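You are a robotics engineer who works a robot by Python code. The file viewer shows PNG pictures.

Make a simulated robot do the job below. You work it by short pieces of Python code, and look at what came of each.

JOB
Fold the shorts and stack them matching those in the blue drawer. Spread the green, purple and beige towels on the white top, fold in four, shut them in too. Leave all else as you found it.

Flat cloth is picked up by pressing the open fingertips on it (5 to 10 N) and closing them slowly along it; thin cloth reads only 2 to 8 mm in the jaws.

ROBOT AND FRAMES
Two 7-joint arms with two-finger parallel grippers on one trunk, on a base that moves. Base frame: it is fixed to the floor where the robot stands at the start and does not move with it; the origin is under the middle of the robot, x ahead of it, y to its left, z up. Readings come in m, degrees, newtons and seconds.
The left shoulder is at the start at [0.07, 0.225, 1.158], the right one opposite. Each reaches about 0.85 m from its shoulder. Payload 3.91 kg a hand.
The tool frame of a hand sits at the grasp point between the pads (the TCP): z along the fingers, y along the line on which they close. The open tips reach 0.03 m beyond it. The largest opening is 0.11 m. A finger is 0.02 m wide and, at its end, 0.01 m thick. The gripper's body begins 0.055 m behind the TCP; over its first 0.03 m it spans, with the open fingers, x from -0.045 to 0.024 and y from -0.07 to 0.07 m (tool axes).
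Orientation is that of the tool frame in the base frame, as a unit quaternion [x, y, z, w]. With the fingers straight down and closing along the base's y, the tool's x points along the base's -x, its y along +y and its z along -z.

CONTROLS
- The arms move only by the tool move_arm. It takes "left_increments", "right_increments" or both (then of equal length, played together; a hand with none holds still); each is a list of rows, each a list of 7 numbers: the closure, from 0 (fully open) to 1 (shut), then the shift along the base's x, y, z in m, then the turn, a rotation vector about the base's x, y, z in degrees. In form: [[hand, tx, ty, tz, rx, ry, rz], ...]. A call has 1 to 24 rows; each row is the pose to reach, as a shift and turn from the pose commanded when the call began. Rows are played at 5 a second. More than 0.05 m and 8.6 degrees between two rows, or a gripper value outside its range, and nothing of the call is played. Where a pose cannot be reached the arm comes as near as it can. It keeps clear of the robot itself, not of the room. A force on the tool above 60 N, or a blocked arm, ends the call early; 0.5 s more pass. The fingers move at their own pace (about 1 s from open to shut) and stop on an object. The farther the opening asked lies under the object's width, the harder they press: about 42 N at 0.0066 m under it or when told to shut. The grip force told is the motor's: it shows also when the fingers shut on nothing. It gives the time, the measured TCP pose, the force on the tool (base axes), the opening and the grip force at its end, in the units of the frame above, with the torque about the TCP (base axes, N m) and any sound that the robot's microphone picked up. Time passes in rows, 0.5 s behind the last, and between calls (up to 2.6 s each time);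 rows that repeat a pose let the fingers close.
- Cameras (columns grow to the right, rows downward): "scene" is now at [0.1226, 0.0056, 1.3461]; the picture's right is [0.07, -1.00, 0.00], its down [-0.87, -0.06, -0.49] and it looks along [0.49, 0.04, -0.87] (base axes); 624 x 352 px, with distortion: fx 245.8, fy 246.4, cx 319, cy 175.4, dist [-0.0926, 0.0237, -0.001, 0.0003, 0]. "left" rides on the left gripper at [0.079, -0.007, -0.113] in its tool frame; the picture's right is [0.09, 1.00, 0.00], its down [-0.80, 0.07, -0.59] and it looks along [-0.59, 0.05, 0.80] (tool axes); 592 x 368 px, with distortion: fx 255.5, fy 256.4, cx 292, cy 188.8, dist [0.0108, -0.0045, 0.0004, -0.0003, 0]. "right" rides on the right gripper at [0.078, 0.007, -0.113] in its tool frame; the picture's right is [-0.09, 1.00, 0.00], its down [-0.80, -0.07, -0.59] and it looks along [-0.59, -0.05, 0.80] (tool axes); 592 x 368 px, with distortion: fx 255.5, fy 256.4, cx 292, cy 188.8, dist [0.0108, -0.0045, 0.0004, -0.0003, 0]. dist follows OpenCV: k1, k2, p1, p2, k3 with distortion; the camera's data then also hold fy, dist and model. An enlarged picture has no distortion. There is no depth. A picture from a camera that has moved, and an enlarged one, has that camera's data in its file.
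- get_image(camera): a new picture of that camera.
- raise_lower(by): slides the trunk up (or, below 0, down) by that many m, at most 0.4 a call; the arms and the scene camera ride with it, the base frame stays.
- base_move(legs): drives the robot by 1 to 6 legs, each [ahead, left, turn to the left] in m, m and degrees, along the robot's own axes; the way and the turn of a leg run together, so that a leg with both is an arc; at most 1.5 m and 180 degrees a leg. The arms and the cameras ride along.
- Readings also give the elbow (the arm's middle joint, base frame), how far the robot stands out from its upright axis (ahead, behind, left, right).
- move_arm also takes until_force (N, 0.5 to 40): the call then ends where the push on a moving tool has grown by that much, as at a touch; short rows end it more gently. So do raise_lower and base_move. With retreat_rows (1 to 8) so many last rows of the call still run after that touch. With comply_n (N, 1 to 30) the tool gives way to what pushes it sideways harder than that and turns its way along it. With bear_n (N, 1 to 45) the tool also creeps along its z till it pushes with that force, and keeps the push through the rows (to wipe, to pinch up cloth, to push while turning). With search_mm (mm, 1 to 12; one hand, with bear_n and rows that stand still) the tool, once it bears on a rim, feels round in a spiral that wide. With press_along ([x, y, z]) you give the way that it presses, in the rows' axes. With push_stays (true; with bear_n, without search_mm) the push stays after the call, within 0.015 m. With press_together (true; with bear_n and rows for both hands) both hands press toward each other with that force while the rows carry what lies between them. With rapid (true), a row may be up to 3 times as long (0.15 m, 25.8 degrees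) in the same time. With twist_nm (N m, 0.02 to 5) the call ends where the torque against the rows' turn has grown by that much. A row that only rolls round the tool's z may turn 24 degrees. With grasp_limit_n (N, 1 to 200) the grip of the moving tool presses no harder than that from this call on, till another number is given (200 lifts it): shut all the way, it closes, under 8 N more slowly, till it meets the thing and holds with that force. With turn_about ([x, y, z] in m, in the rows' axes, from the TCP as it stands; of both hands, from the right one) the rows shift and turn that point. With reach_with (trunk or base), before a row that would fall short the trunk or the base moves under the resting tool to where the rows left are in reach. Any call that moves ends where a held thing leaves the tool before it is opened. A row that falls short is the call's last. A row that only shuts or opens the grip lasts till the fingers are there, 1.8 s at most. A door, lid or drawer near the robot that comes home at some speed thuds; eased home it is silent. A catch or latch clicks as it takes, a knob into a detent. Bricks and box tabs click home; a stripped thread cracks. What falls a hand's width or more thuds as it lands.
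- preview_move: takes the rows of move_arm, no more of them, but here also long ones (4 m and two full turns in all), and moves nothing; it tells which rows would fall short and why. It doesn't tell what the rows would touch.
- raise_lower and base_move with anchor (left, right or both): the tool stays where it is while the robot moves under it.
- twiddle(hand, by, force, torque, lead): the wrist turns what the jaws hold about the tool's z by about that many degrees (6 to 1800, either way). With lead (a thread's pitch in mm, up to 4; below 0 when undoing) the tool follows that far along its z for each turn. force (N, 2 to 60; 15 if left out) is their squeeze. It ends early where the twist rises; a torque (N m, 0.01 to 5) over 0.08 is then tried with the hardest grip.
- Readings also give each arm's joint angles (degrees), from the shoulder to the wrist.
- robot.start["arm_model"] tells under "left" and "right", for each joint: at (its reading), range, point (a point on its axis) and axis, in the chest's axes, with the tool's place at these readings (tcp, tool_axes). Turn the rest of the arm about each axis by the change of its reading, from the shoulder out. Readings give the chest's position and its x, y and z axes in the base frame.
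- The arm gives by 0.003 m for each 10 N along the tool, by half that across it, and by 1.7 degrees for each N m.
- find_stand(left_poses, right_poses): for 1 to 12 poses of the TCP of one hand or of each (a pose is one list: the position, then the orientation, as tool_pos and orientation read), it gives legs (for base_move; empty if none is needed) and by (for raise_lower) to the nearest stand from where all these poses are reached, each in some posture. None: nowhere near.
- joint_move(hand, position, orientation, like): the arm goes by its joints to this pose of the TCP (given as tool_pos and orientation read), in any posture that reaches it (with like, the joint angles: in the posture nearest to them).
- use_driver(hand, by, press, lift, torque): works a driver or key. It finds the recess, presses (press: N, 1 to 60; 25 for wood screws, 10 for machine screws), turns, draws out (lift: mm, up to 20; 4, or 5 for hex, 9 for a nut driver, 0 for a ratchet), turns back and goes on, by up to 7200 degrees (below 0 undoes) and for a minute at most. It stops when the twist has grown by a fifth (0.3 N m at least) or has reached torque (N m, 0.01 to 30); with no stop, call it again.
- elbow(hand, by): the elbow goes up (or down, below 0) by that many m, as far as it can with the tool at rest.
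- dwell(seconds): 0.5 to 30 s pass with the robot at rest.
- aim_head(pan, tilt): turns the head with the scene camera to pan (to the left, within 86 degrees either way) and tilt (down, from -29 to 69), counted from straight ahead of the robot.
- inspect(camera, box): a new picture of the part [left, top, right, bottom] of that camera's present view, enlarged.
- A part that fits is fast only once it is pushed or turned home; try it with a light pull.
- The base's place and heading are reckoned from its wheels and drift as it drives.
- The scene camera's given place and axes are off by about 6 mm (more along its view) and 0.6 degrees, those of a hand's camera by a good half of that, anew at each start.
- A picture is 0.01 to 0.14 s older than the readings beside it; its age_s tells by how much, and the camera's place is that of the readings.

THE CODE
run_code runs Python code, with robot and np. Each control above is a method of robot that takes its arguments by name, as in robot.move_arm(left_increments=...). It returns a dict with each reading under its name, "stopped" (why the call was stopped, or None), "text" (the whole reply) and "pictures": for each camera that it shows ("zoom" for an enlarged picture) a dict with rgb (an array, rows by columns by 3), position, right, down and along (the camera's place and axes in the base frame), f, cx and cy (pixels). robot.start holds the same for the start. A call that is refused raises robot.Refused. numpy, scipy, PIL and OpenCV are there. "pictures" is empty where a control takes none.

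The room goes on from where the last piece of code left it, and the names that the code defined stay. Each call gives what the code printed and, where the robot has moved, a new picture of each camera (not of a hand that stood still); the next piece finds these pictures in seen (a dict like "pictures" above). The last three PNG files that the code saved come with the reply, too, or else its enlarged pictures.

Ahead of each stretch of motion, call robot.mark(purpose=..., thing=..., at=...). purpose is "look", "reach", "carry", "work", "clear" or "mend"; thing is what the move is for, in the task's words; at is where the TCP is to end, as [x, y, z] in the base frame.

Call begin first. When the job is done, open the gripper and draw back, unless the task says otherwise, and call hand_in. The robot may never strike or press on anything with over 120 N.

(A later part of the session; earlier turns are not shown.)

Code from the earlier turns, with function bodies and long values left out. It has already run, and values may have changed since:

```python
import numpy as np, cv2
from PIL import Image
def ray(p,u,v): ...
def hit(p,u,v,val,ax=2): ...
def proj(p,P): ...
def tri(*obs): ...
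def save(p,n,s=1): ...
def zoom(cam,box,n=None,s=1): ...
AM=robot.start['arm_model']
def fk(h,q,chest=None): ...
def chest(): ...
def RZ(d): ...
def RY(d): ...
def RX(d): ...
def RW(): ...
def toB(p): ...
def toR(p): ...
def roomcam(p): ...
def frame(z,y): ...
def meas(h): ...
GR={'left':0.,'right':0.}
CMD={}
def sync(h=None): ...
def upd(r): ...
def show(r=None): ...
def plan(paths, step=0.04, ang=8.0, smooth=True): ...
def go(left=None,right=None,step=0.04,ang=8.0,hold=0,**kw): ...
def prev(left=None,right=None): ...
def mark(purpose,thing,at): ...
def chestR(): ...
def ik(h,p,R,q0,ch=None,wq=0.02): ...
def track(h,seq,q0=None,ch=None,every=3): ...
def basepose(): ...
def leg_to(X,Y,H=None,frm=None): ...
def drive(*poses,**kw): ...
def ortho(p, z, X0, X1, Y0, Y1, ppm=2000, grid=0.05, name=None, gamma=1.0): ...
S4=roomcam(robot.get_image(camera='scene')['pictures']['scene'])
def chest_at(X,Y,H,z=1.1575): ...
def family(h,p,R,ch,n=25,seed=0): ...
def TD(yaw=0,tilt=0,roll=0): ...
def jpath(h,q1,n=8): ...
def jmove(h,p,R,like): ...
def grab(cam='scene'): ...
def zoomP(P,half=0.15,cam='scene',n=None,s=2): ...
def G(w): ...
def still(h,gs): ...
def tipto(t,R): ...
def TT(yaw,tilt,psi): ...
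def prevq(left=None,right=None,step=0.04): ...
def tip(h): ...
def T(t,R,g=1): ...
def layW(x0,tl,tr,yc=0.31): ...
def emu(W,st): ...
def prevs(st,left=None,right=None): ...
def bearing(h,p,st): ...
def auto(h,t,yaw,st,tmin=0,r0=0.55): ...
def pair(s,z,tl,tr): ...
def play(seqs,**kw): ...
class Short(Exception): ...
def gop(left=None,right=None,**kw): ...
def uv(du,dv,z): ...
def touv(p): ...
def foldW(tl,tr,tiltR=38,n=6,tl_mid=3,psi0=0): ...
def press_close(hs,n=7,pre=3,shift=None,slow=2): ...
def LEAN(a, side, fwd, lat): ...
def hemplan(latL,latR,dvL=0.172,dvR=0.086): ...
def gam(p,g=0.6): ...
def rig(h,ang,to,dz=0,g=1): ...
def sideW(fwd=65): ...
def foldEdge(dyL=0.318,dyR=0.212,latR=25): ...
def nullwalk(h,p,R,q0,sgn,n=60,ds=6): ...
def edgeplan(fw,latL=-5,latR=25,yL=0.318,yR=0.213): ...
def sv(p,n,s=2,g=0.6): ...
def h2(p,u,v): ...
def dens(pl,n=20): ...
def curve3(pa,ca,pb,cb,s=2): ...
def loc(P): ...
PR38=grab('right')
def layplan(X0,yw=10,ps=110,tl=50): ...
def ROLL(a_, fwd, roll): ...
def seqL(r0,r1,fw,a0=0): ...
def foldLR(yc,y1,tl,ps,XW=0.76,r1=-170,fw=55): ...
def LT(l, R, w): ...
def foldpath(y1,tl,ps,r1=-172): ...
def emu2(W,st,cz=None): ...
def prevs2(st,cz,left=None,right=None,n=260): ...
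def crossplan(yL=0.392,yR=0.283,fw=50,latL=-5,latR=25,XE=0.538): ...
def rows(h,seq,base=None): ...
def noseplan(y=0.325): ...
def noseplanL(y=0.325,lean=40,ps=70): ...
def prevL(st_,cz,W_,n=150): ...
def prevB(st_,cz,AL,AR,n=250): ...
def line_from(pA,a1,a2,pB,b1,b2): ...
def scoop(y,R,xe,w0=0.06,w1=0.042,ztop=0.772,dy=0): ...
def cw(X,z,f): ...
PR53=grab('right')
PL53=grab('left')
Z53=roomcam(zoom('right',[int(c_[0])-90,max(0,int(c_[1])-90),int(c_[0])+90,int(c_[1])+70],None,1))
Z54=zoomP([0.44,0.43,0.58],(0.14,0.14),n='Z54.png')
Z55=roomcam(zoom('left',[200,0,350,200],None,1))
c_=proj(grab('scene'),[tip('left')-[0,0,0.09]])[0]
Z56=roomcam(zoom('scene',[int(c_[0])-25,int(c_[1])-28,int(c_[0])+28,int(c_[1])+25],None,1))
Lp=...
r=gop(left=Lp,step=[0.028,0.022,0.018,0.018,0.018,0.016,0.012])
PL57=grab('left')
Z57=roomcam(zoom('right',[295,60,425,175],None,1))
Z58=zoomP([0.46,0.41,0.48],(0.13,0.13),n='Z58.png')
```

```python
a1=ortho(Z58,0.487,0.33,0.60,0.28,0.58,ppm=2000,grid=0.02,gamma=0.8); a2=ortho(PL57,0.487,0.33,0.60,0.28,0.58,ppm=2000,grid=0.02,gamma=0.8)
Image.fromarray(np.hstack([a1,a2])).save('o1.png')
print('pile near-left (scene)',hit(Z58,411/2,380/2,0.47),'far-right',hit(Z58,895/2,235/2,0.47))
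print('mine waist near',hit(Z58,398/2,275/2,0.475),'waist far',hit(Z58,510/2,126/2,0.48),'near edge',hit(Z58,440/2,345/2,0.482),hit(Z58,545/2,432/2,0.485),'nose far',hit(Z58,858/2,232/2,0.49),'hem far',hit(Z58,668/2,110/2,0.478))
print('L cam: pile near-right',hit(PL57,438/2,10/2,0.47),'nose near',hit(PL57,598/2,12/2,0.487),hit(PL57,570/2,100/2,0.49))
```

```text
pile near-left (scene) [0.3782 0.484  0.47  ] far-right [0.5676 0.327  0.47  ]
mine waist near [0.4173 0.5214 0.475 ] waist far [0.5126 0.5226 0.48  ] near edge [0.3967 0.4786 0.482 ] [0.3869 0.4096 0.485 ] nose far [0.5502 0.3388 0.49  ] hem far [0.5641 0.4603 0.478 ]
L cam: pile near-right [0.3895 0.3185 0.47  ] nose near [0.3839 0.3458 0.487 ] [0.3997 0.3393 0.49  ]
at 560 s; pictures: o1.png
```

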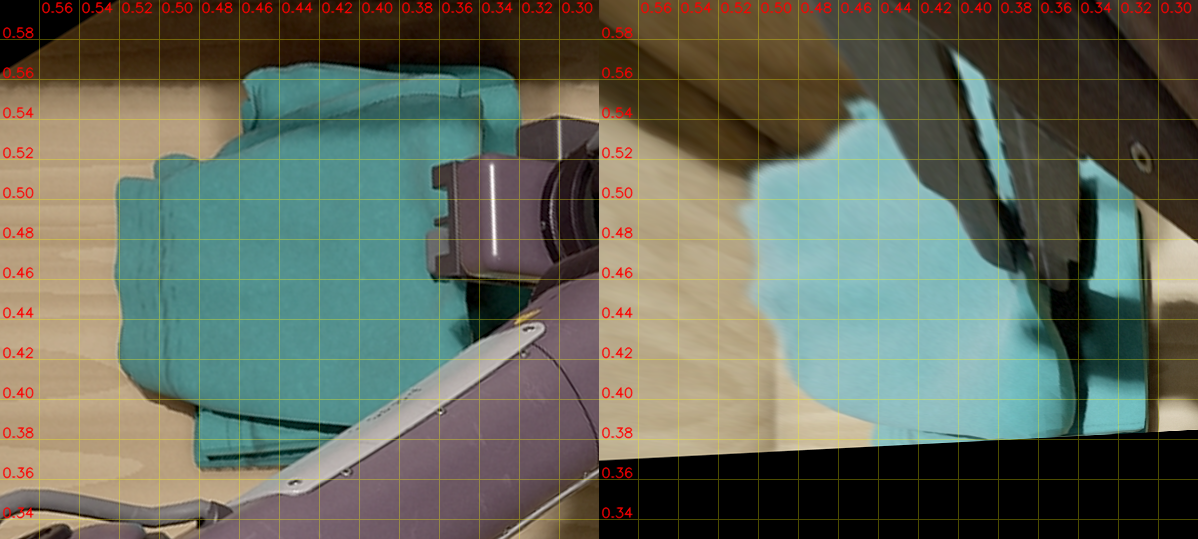

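```python
Lp=[T([0.455,0.343,0.494],RZ(8)@TT(4,45,78)),T([0.455,0.328,0.491],RZ(12)@TT(4,45,78))]
r=gop(left=Lp,step=0.006,ang=3); show(r)
PL57=grab('left'); sv(PL57,'PL57.png',2,0.7)
Z58=zoomP([0.46,0.41,0.48],(0.13,0.13),n='Z58.png')
a1=ortho(Z58,0.487,0.33,0.60,0.28,0.58,ppm=2000,grid=0.02,gamma=0.8); a2=ortho(PL57,0.487,0.33,0.60,0.28,0.58,ppm=2000,grid=0.02,gamma=0.8)
Image.fromarray(np.hstack([a1,a2])).save('o1.png')
```

```text
> left joints allow a turn about the tool's z of: [20.0, -20.0]
left p [0.4555 0.3067 0.5122] z [-0.    0.71 -0.71] y [-0.27  0.68  0.68] F [-1.2, 1.2, 1.4] w 0.0045 gf 42.0 q [30.9, -8.7, -75.3, 24.7, -2.8, -78.9, 68.4] el [0.23 0.3  0.9 ]
right p [0.4487 0.0659 0.8558] z [ 0.33  0.43 -0.84] y [-0.93  0.   -0.37] F [2.6, -0.6, 5.2] w 0.06 gf 0.1 q [99.0, 62.6, -118.4, 139.7, -43.2, -30.1, 72.2] el [ 0.39 -0.33  1.16]
t 563.0 base [0.0472 0.0869] 13.8 chest z 1.1497 [0.48, 0.26, 0.29, 0.56]
at 563 s; pictures: scene, left, PL57.png, Z58.png, o1.png
```

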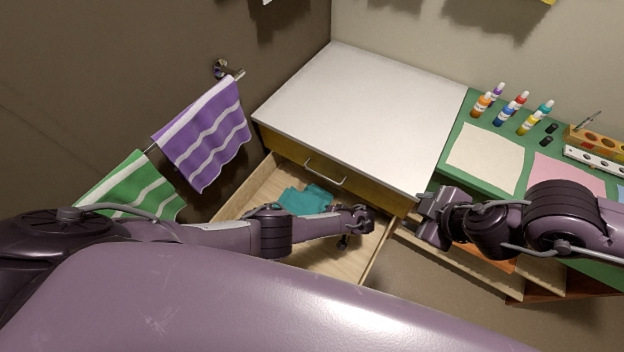

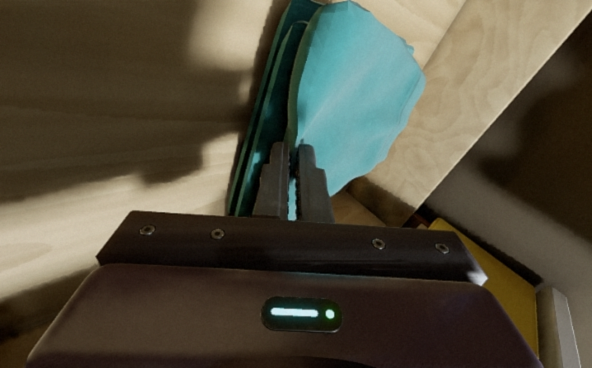

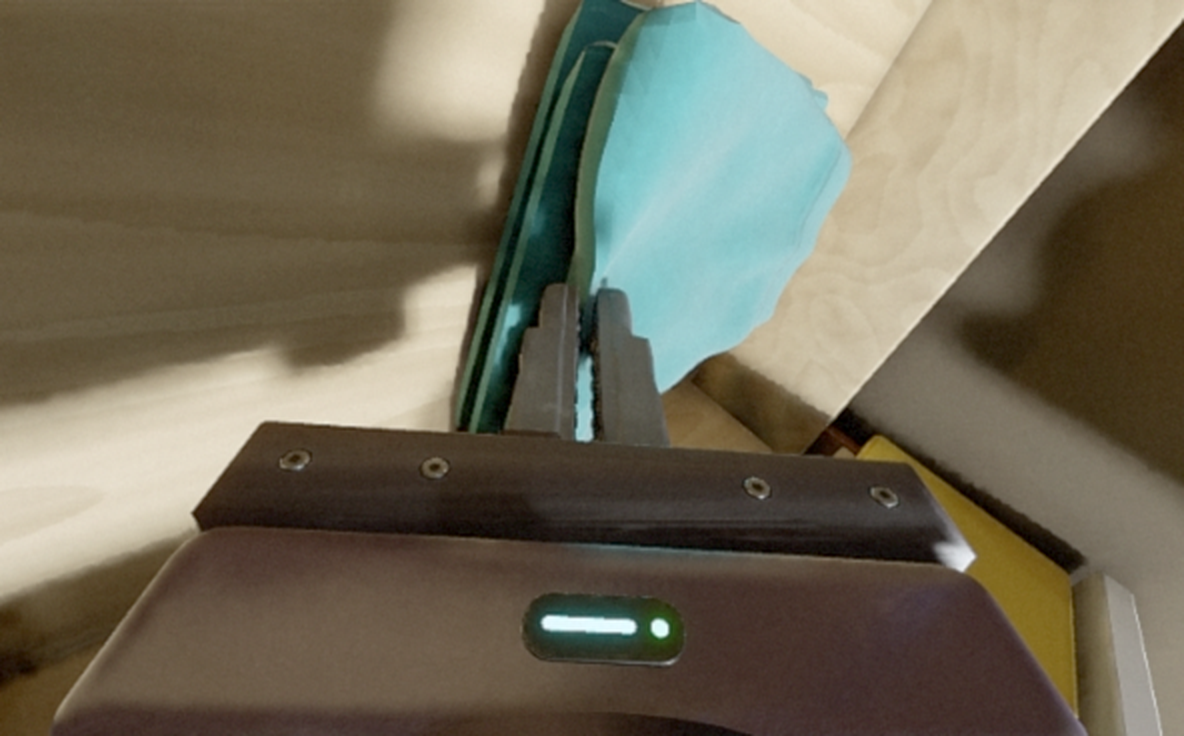

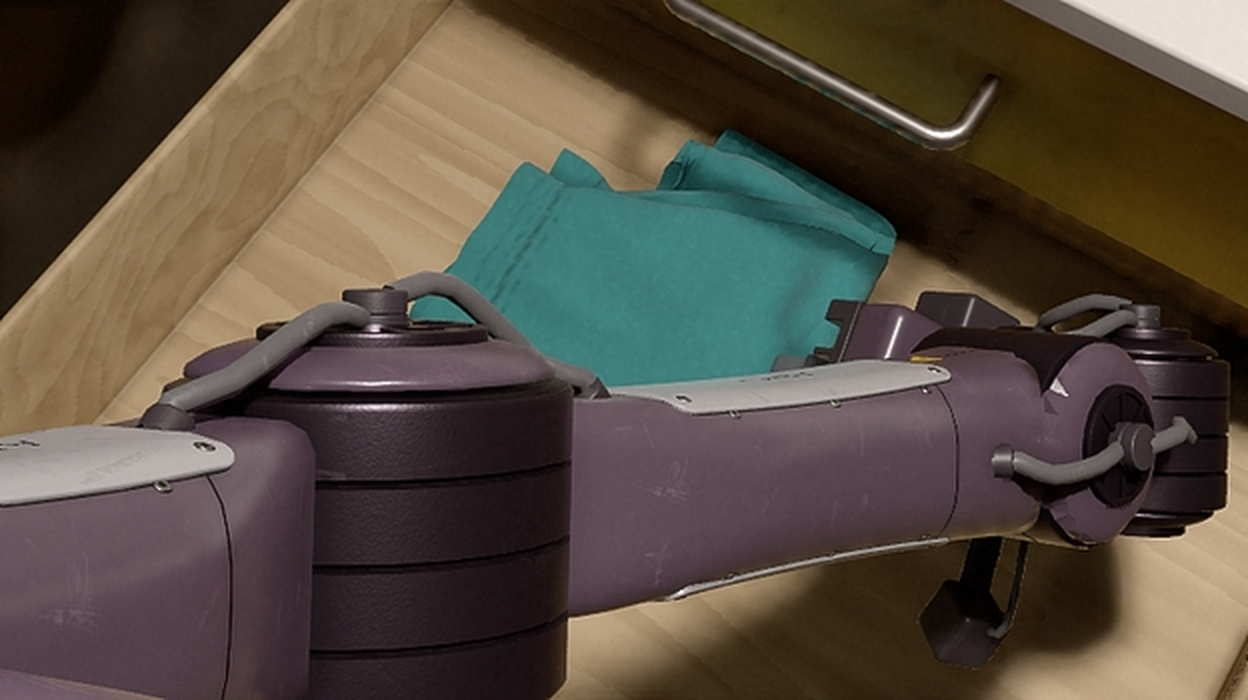

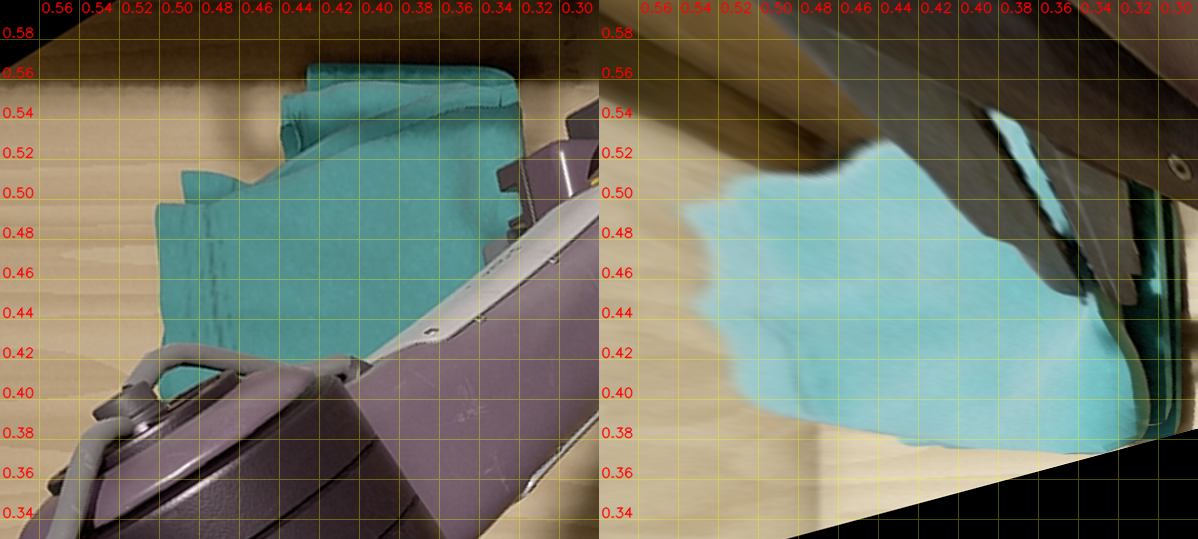

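```python
p,R=CMD['left']; g2=G(0.028)
Lp=[(p+[-0.002,-0.014,0.010],R,g2),(p+[-0.008,-0.028,0.032],RZ(-4)@R,g2),(p+[-0.02,-0.035,0.075],RZ(-10)@R,g2),T([0.36,0.33,0.70],TT(0,25,45),G(0.04))]
print(prevq(left=Lp)[:200])
mark('clear','shorts',Lp[-1][0])
r=play({'left':still('left',[0.92,0.82,g2,g2])})
r=gop(left=Lp,step=[0.007,0.012,0.025,0.04]); show(r)
PL59=grab('left'); sv(PL59,'PL59.png',2,0.8)
Z59=roomcam(zoom('right',[295,60,425,175],None,1)); sv(Z59,'Z59.png',2,0.8)
a1=ortho(Z59,0.487,0.33,0.60,0.28,0.58,ppm=2000,grid=0.02,gamma=0.8); a2=ortho(PL59,0.487,0.33,0.60,0.28,0.58,ppm=2000,grid=0.02,gamma=0.8)
Image.fromarray(np.hstack([a1,a2])).save('o1.png')
```

```text
every row is in reach
  > left joints allow a turn about the tool's z of: [260.0, -170.0]
left p [0.3517 0.3214 0.7263] z [ 0.3   0.3  -0.91] y [-0.05  0.95  0.3 ] F [1.2, 0.5, 0.3] w 0.0403 gf 0.1 q [-3.0, 39.3, -43.7, 124.7, -16.1, -90.0, 54.6] el [0.02 0.5  0.91]
right p [0.4486 0.0664 0.8558] z [ 0.34  0.42 -0.84] y [-0.93  0.   -0.37] F [3.4, -0.4, 3.8] w 0.06 gf 0.1 q [98.9, 62.6, -118.4, 139.5, -43.1, -30.0, 72.0] el [ 0.39 -0.33  1.16]
t 572.3 base [0.0472 0.0869] 13.8 chest z 1.1501 [0.43, 0.26, 0.48, 0.55]
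at 572 s; pictures: scene, left, PL59.png, Z59.png, o1.png
```

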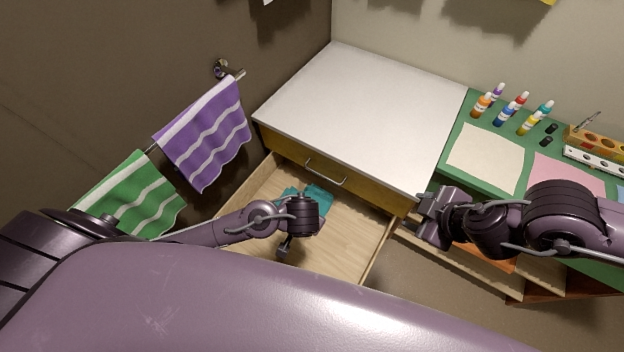

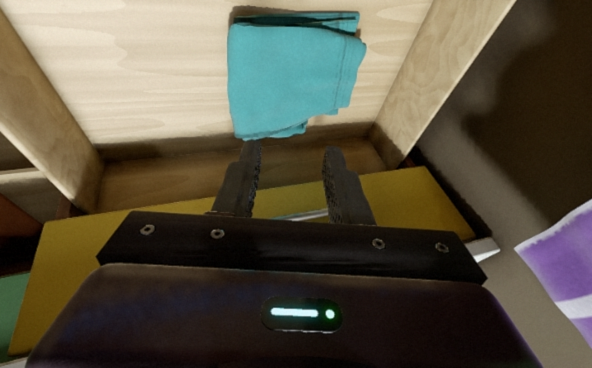

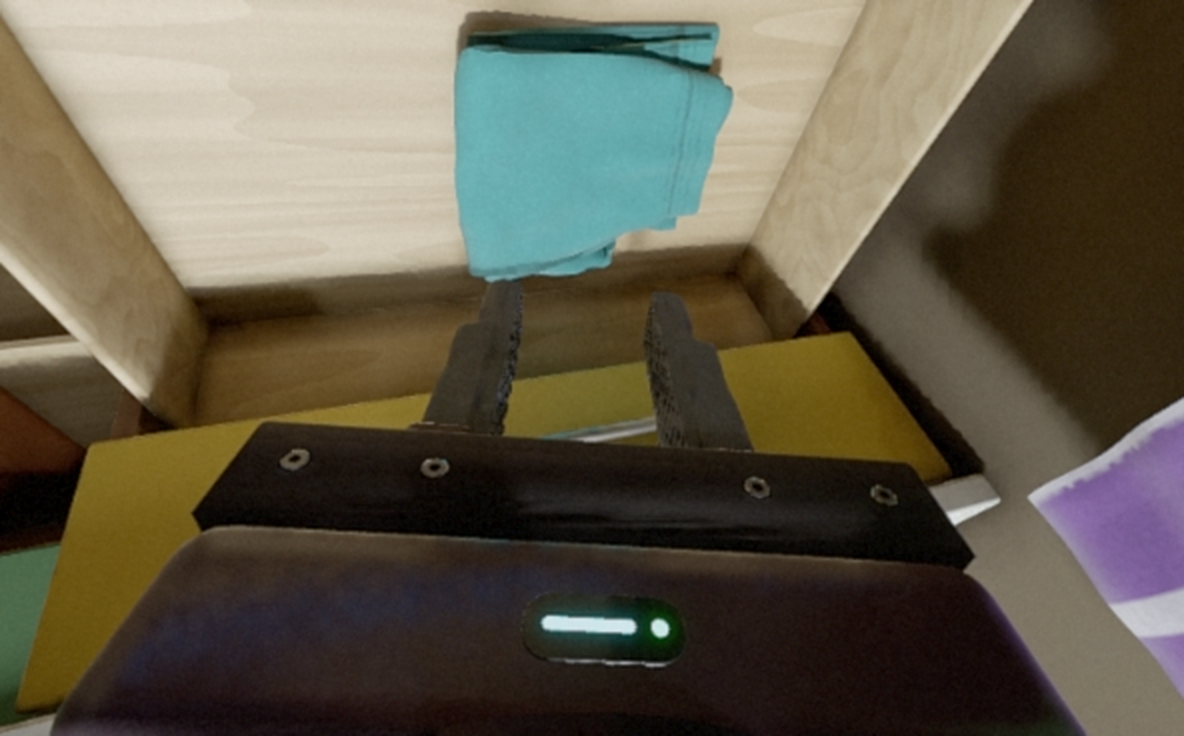

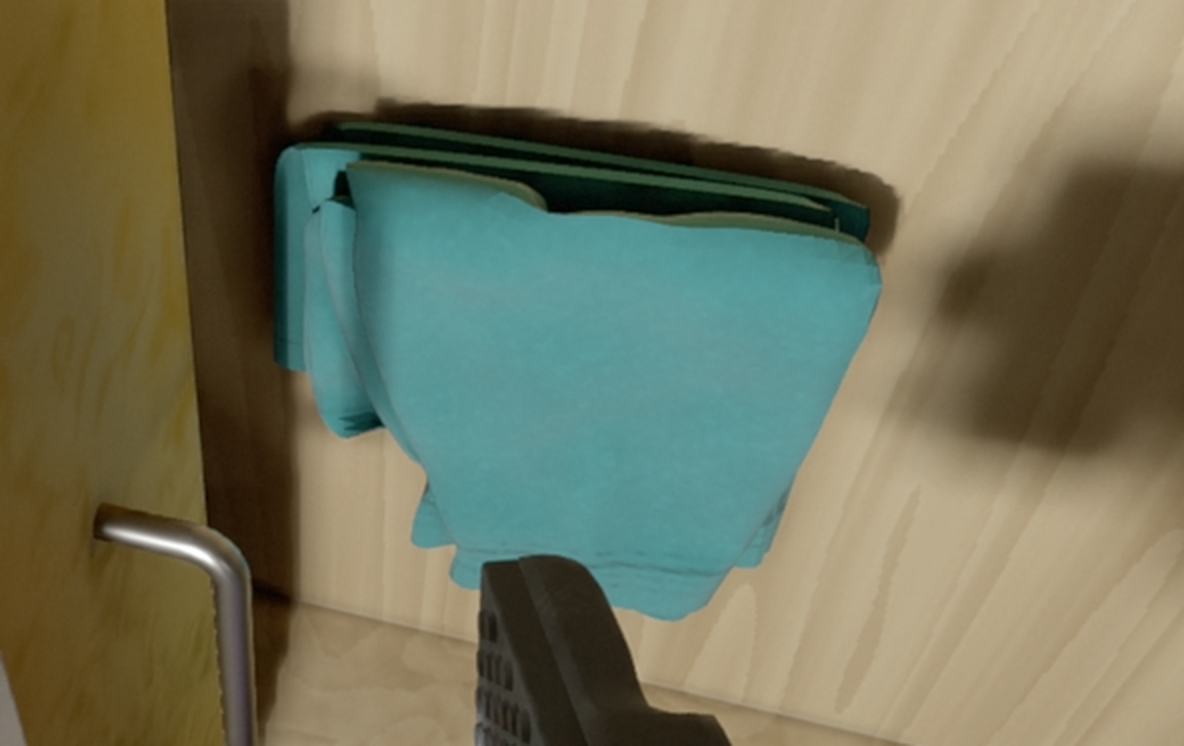

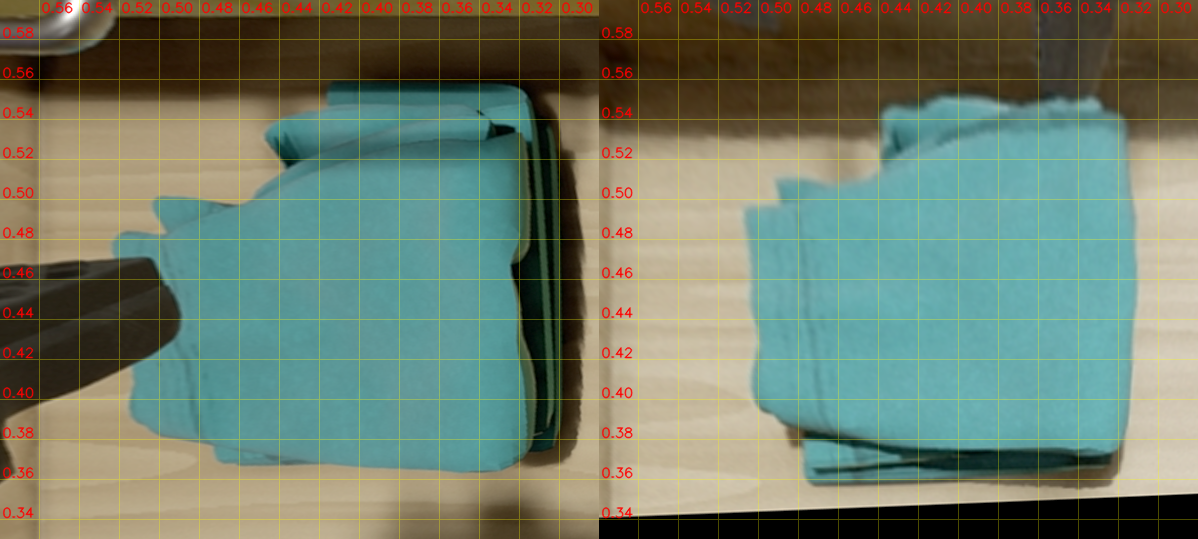

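```python
S60=grab('scene')
Zp=roomcam(zoom('scene',[140,55,270,200],None,1)); sv(Zp,'Zp.png',2,0.8)
Zq=roomcam(zoom('left',[495,140,592,350],None,1))
sv(PR38,'PR38.png',2,0.7)
sv(S4,'S4.png',2,0.7)
```

```text
at 572 s; pictures: Zp.png, PR38.png, S4.png
```

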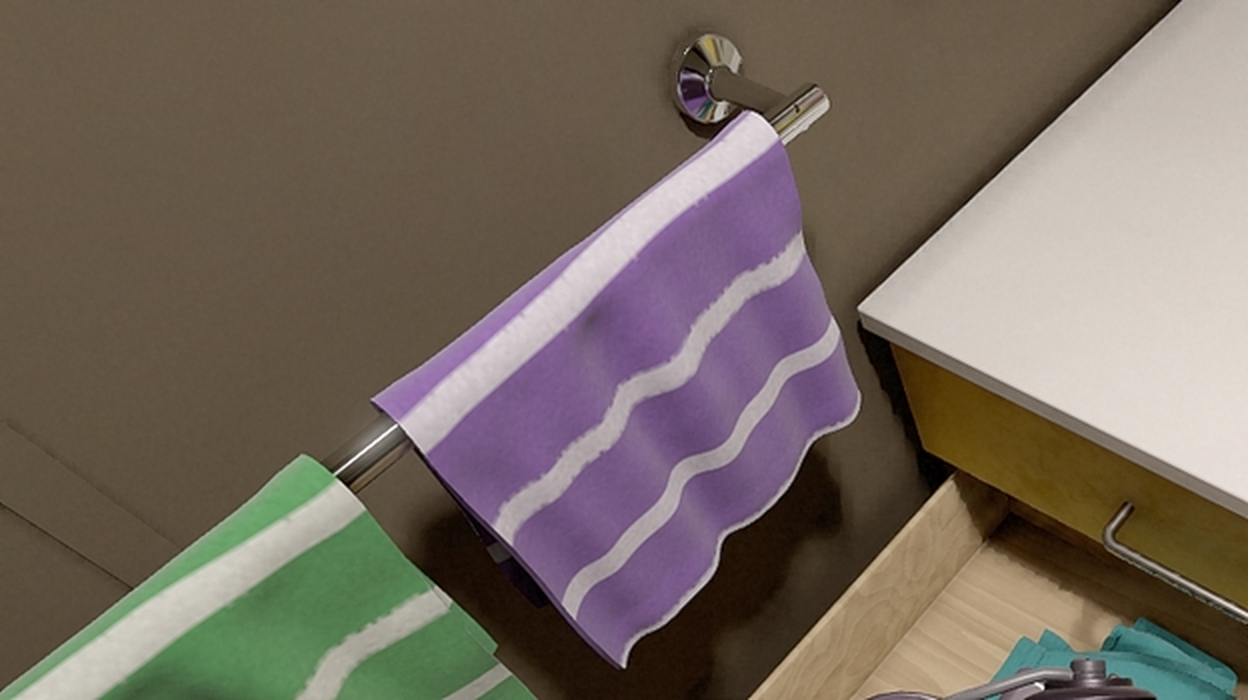

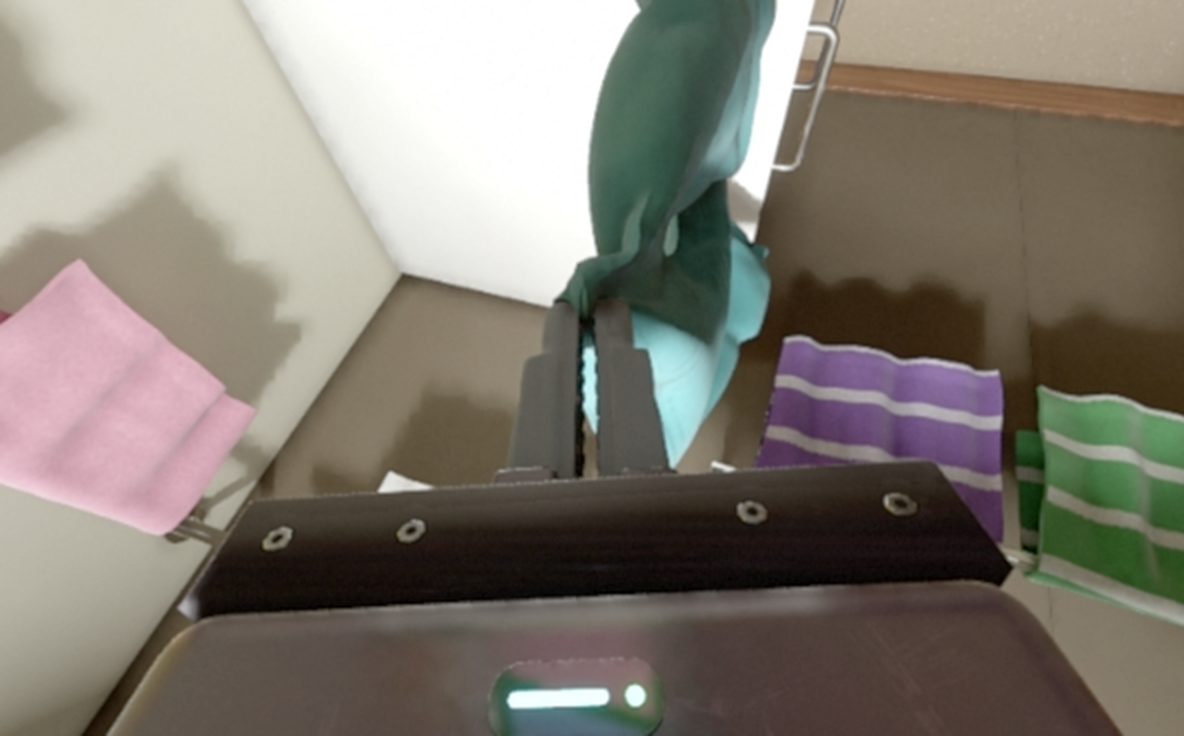

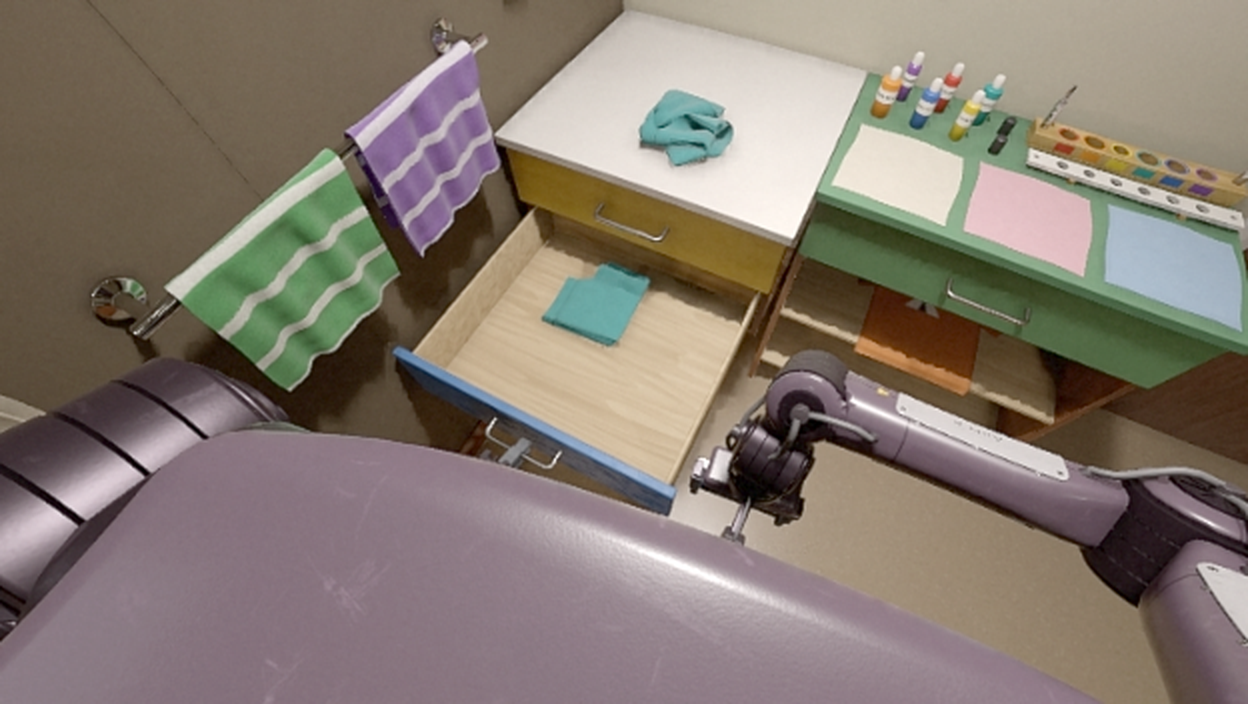

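```python
import inspect
print(basepose()); print(CMD, GR)
```

```text
(np.float64(0.047165611474119365), np.float64(0.08690417190372633), np.float64(13.85))
{'left': (array([0.351 , 0.321 , 0.7272]), array([[-0.9532, -0.0468,  0.2988],
       [ 0.0468,  0.9532,  0.2988],
       [-0.2988,  0.2988, -0.9063]])), 'right': (array([0.4482, 0.0663, 0.8565]), array([[ 0.1562, -0.9293,  0.3346],
       [-0.9049,  0.0011,  0.4255],
       [-0.3958, -0.3693, -0.8408]]))} {'left': 0.6363636363636364, 'right': 0.4545454545454546}
at 572 s; pictures: none, as the robot has not moved
```

```python
import dis
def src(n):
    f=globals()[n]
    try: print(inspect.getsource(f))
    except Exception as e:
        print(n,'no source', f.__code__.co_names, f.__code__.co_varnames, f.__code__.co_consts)
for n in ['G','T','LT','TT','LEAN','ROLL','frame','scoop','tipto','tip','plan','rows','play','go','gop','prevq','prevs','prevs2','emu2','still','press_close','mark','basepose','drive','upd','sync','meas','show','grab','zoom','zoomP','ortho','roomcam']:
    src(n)
```

```text
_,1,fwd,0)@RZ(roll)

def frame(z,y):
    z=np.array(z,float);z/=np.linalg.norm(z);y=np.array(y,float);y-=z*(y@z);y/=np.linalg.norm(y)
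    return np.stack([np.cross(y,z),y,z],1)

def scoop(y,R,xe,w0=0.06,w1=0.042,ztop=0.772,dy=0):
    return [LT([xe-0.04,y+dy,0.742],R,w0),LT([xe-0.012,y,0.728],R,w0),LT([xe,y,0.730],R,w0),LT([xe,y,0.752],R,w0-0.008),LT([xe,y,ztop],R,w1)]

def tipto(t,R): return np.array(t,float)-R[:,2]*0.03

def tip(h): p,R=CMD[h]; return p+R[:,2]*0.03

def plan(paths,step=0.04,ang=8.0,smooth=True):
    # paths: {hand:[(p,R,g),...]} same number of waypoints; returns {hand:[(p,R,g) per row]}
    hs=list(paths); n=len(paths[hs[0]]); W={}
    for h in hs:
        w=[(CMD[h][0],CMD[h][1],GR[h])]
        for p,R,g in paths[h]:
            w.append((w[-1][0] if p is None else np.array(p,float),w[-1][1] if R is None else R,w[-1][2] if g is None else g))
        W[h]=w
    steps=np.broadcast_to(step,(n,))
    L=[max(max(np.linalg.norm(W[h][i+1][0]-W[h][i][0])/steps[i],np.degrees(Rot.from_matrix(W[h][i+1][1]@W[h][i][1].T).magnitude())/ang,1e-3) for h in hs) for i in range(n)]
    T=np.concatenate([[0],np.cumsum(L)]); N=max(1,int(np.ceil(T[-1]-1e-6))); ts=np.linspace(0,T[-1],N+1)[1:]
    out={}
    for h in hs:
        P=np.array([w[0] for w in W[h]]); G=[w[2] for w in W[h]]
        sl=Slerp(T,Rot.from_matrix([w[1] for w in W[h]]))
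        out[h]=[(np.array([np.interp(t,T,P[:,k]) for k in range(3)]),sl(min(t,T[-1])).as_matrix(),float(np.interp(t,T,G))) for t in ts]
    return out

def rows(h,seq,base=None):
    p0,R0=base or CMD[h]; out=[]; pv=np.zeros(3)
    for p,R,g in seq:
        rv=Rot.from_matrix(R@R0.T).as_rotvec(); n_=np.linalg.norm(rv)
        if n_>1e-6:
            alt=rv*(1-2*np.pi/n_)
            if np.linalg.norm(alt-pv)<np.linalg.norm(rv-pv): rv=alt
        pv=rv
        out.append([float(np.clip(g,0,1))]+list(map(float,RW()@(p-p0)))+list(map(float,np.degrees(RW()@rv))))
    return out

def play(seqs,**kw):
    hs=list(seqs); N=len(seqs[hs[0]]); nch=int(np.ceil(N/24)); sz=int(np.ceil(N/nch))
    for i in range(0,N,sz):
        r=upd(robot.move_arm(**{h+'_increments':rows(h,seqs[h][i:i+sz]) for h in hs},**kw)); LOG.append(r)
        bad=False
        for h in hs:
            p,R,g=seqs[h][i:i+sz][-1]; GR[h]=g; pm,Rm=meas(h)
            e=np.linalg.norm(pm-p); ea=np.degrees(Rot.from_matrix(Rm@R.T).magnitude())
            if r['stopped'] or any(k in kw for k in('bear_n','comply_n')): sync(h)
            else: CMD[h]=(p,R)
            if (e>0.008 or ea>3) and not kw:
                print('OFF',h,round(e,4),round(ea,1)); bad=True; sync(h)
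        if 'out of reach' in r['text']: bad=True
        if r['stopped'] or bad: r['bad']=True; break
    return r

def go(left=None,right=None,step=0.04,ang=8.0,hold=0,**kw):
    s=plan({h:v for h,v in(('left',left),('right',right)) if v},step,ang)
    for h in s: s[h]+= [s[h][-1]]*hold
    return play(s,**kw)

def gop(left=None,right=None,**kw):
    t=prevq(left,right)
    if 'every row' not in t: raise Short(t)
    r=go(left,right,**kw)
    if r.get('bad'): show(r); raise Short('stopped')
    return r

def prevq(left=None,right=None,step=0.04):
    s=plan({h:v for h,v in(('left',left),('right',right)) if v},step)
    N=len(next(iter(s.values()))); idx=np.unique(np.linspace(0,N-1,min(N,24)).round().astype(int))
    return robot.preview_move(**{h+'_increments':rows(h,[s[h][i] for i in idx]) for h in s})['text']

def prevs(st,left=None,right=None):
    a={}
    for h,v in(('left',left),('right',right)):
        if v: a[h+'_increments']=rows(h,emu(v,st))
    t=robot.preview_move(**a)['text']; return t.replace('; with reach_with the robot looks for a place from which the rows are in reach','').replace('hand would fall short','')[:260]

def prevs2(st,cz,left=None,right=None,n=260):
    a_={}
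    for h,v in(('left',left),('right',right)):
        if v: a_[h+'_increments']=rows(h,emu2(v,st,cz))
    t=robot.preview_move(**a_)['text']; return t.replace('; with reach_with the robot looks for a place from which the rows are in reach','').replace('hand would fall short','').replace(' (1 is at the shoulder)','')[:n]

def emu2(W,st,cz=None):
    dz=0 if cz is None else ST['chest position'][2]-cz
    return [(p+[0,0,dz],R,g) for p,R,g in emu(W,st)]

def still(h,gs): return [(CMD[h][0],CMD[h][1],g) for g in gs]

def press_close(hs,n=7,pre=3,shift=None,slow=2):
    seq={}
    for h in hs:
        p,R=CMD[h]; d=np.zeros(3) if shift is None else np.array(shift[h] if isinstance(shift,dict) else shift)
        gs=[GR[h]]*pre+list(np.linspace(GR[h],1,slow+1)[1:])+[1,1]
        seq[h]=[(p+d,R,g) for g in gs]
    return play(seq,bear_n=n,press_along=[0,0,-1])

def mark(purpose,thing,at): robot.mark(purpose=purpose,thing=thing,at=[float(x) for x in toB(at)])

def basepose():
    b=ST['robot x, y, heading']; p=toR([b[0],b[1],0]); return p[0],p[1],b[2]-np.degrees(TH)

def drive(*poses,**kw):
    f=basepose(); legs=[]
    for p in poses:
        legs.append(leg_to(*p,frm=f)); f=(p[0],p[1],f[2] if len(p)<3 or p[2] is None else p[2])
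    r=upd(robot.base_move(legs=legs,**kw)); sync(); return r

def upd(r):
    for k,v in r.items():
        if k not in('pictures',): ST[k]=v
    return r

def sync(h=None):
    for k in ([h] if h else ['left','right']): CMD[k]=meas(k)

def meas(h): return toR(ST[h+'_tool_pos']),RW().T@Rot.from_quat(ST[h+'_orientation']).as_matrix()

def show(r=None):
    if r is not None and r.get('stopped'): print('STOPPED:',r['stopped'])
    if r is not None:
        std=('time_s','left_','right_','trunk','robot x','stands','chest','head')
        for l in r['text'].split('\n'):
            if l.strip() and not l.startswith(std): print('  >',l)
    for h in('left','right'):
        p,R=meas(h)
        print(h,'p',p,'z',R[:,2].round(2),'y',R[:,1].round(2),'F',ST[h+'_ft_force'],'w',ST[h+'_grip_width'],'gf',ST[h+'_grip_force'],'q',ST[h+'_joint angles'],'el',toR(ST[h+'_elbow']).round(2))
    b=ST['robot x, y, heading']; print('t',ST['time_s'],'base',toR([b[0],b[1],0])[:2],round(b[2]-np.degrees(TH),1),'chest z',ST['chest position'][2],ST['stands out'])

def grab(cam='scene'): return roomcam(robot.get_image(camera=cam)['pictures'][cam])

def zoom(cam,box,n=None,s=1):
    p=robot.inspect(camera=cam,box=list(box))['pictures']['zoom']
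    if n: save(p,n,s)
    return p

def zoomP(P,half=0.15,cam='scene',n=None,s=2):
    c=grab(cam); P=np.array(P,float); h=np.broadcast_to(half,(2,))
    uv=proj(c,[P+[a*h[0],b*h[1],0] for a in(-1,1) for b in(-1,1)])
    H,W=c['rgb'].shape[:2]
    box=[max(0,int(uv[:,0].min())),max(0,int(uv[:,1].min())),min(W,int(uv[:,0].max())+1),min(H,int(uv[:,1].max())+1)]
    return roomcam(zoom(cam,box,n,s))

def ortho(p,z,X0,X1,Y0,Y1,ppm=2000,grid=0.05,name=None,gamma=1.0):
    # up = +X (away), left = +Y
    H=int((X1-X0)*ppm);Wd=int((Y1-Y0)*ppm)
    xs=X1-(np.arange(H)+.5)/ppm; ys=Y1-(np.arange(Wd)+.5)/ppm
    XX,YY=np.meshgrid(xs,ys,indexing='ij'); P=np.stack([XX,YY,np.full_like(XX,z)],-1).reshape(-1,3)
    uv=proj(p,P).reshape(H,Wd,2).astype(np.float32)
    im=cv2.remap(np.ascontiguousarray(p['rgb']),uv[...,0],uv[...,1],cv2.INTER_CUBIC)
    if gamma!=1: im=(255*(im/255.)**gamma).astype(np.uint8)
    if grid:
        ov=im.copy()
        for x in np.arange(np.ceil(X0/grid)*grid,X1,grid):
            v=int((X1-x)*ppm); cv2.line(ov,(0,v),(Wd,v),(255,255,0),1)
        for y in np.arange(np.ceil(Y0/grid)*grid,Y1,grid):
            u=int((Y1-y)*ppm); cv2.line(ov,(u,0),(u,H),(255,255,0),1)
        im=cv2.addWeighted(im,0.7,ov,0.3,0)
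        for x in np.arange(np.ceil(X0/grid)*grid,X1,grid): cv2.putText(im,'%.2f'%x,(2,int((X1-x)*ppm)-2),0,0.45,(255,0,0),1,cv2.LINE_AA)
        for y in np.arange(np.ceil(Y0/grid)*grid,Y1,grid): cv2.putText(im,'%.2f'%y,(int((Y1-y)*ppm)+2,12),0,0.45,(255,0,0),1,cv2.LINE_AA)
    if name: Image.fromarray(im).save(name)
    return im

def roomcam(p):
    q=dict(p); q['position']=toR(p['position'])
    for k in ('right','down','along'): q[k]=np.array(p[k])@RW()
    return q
at 572 s; pictures: none, as the robot has not moved
```

```python
p=grab('scene'); save(p,'s.png',2); print(p['position'],p['along'])
pl=grab('left'); save(pl,'l.png',2)
```

```text
[0.1637 0.1397 1.3418] [ 0.4464  0.2807 -0.8496]
at 572 s; pictures: s.png, l.png
```

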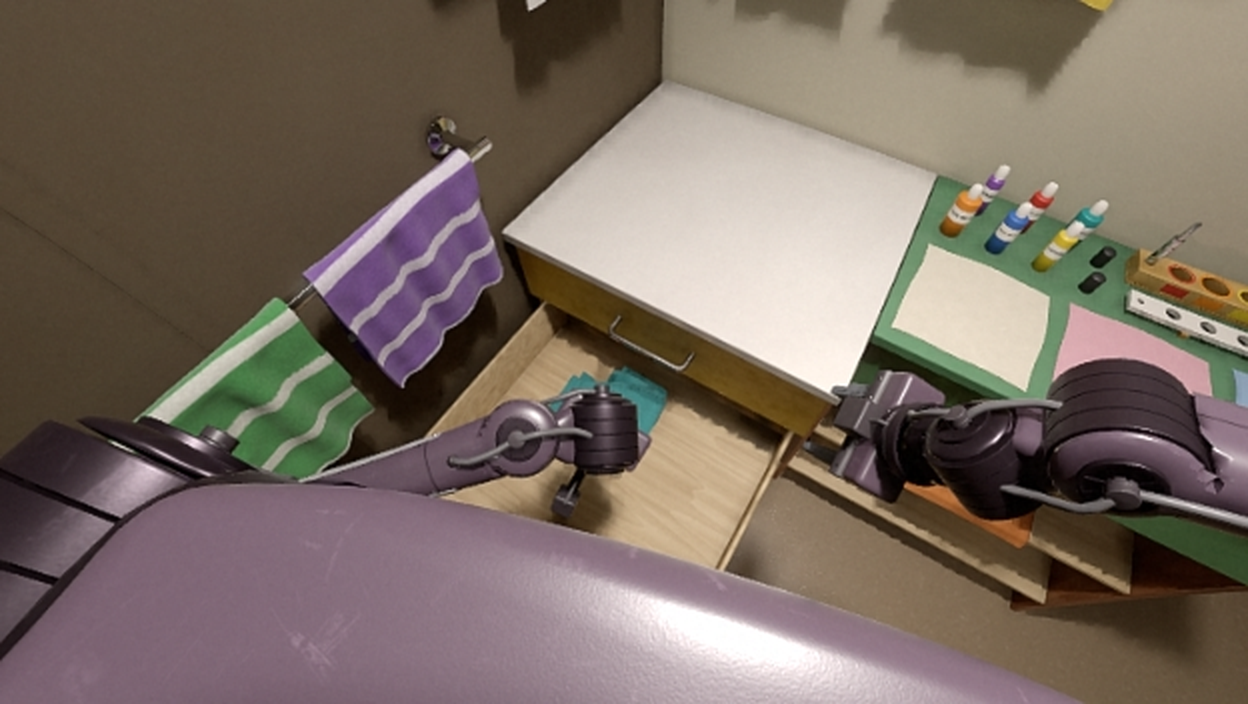

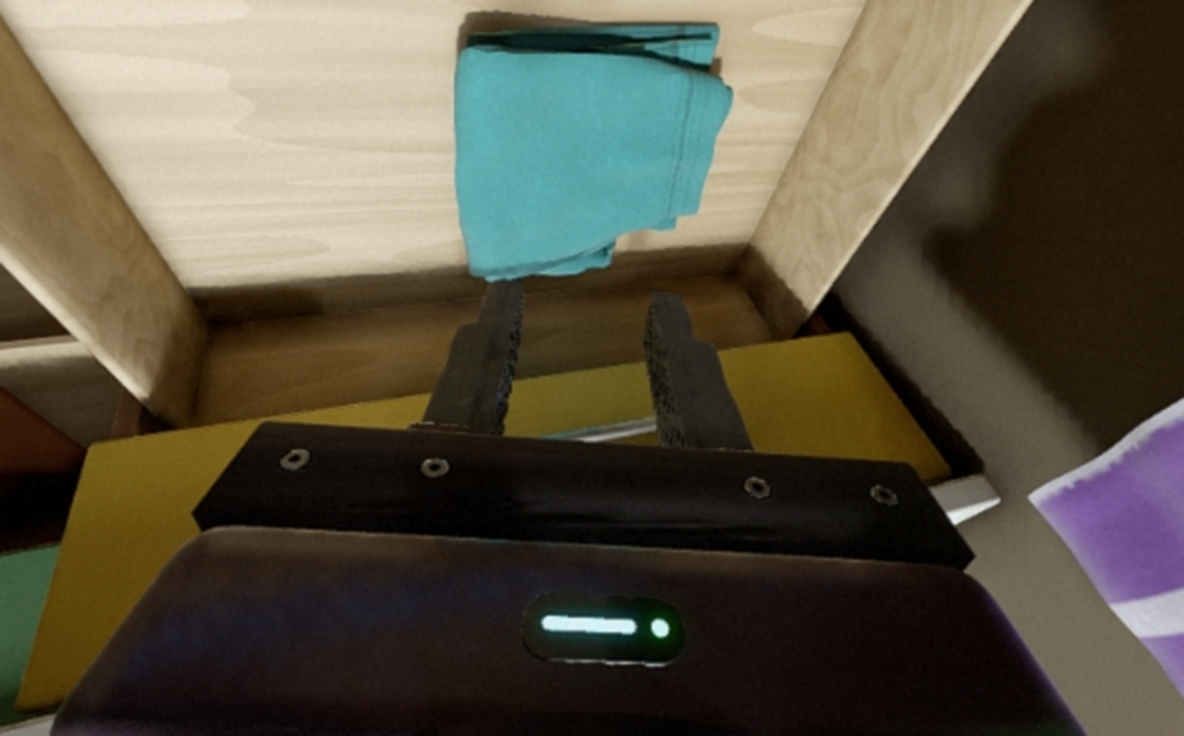

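```python
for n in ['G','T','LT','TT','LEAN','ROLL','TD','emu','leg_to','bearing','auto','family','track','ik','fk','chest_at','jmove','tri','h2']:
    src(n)
show()
```

```text
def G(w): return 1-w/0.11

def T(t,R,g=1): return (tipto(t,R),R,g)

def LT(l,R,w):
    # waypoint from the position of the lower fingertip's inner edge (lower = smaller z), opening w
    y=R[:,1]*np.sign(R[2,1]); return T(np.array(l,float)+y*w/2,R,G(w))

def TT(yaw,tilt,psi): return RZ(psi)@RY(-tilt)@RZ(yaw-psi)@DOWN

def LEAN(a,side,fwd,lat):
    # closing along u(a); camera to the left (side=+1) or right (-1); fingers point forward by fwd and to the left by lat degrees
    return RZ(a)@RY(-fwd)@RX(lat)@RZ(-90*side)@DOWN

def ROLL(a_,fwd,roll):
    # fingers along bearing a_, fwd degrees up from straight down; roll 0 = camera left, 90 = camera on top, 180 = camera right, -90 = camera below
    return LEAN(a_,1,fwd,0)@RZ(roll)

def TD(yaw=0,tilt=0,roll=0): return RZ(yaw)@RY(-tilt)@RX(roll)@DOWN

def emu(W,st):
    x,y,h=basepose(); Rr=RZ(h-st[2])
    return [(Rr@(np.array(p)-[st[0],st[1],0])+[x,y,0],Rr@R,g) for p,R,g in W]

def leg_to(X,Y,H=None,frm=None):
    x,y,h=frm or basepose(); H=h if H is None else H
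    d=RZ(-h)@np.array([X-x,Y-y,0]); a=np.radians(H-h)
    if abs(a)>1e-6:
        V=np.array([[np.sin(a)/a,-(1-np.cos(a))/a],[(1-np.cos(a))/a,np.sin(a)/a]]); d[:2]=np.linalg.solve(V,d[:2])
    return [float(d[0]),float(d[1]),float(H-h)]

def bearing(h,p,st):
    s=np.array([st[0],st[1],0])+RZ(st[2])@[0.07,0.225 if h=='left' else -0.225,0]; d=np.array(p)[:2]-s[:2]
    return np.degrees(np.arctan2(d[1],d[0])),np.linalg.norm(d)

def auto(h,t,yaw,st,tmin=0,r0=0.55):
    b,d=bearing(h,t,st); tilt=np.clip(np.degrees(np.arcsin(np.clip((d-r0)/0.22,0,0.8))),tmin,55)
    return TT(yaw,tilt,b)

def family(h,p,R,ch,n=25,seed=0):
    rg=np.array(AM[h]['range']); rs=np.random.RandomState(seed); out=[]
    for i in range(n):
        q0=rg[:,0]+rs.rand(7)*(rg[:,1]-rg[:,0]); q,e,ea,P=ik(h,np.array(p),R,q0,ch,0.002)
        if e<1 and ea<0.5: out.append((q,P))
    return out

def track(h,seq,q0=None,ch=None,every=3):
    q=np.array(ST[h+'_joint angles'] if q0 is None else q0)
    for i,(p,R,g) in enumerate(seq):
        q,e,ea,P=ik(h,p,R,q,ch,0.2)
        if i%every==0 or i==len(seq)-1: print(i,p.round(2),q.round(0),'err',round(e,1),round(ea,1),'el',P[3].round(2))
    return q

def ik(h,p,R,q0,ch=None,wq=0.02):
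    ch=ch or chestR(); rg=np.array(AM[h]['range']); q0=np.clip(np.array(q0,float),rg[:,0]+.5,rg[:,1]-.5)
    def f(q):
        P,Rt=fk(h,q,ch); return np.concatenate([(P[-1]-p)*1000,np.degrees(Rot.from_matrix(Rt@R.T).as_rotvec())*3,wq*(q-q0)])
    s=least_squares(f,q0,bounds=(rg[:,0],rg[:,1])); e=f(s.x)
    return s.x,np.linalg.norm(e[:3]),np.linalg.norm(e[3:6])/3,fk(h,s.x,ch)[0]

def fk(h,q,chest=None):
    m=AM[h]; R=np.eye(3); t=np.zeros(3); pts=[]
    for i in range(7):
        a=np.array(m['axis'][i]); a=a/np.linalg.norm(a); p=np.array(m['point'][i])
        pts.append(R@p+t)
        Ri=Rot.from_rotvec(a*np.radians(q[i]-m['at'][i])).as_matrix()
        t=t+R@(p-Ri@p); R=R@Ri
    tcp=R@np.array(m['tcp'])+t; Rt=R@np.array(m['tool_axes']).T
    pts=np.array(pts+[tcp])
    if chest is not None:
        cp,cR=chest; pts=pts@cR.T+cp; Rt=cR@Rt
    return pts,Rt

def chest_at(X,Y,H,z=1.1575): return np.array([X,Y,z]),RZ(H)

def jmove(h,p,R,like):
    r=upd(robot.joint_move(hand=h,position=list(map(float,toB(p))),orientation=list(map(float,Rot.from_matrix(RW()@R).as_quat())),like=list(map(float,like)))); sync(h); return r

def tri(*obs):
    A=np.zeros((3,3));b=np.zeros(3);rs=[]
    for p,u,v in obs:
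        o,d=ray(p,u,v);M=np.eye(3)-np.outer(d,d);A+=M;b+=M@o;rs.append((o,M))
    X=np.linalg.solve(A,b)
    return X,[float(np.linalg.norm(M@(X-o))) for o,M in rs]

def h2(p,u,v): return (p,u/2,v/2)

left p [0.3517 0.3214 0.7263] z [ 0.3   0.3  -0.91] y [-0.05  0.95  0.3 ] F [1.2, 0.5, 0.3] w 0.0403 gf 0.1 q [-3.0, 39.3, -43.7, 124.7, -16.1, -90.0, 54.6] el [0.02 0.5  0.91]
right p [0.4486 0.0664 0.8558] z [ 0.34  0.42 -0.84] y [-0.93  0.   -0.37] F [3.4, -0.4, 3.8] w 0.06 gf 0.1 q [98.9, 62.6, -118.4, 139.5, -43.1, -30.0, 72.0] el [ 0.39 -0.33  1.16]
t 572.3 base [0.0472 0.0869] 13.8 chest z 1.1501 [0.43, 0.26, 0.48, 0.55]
at 572 s; pictures: none, as the robot has not moved
```

```python
zA=roomcam(zoom('scene',(135,55,275,205),'zA.png',2))
zB=roomcam(zoom('scene',(55,135,205,255),'zB.png',2))
print(zA['rgb'].shape,zB['rgb'].shape)
print(AM['left']['range'],AM['right']['range'])
```

```text
(350, 624, 3) (350, 624, 3)
[[-66.0, 170.0], [-23.0, 147.0], [-147.0, 147.0], [2.0, 144.0], [-84.0, 84.0], [-115.0, 115.0], [-172.0, 172.0]] [[-66.0, 170.0], [-23.0, 147.0], [-147.0, 147.0], [2.0, 144.0], [-84.0, 84.0], [-115.0, 115.0], [-172.0, 172.0]]
at 572 s; pictures: zA.png, zB.png
```

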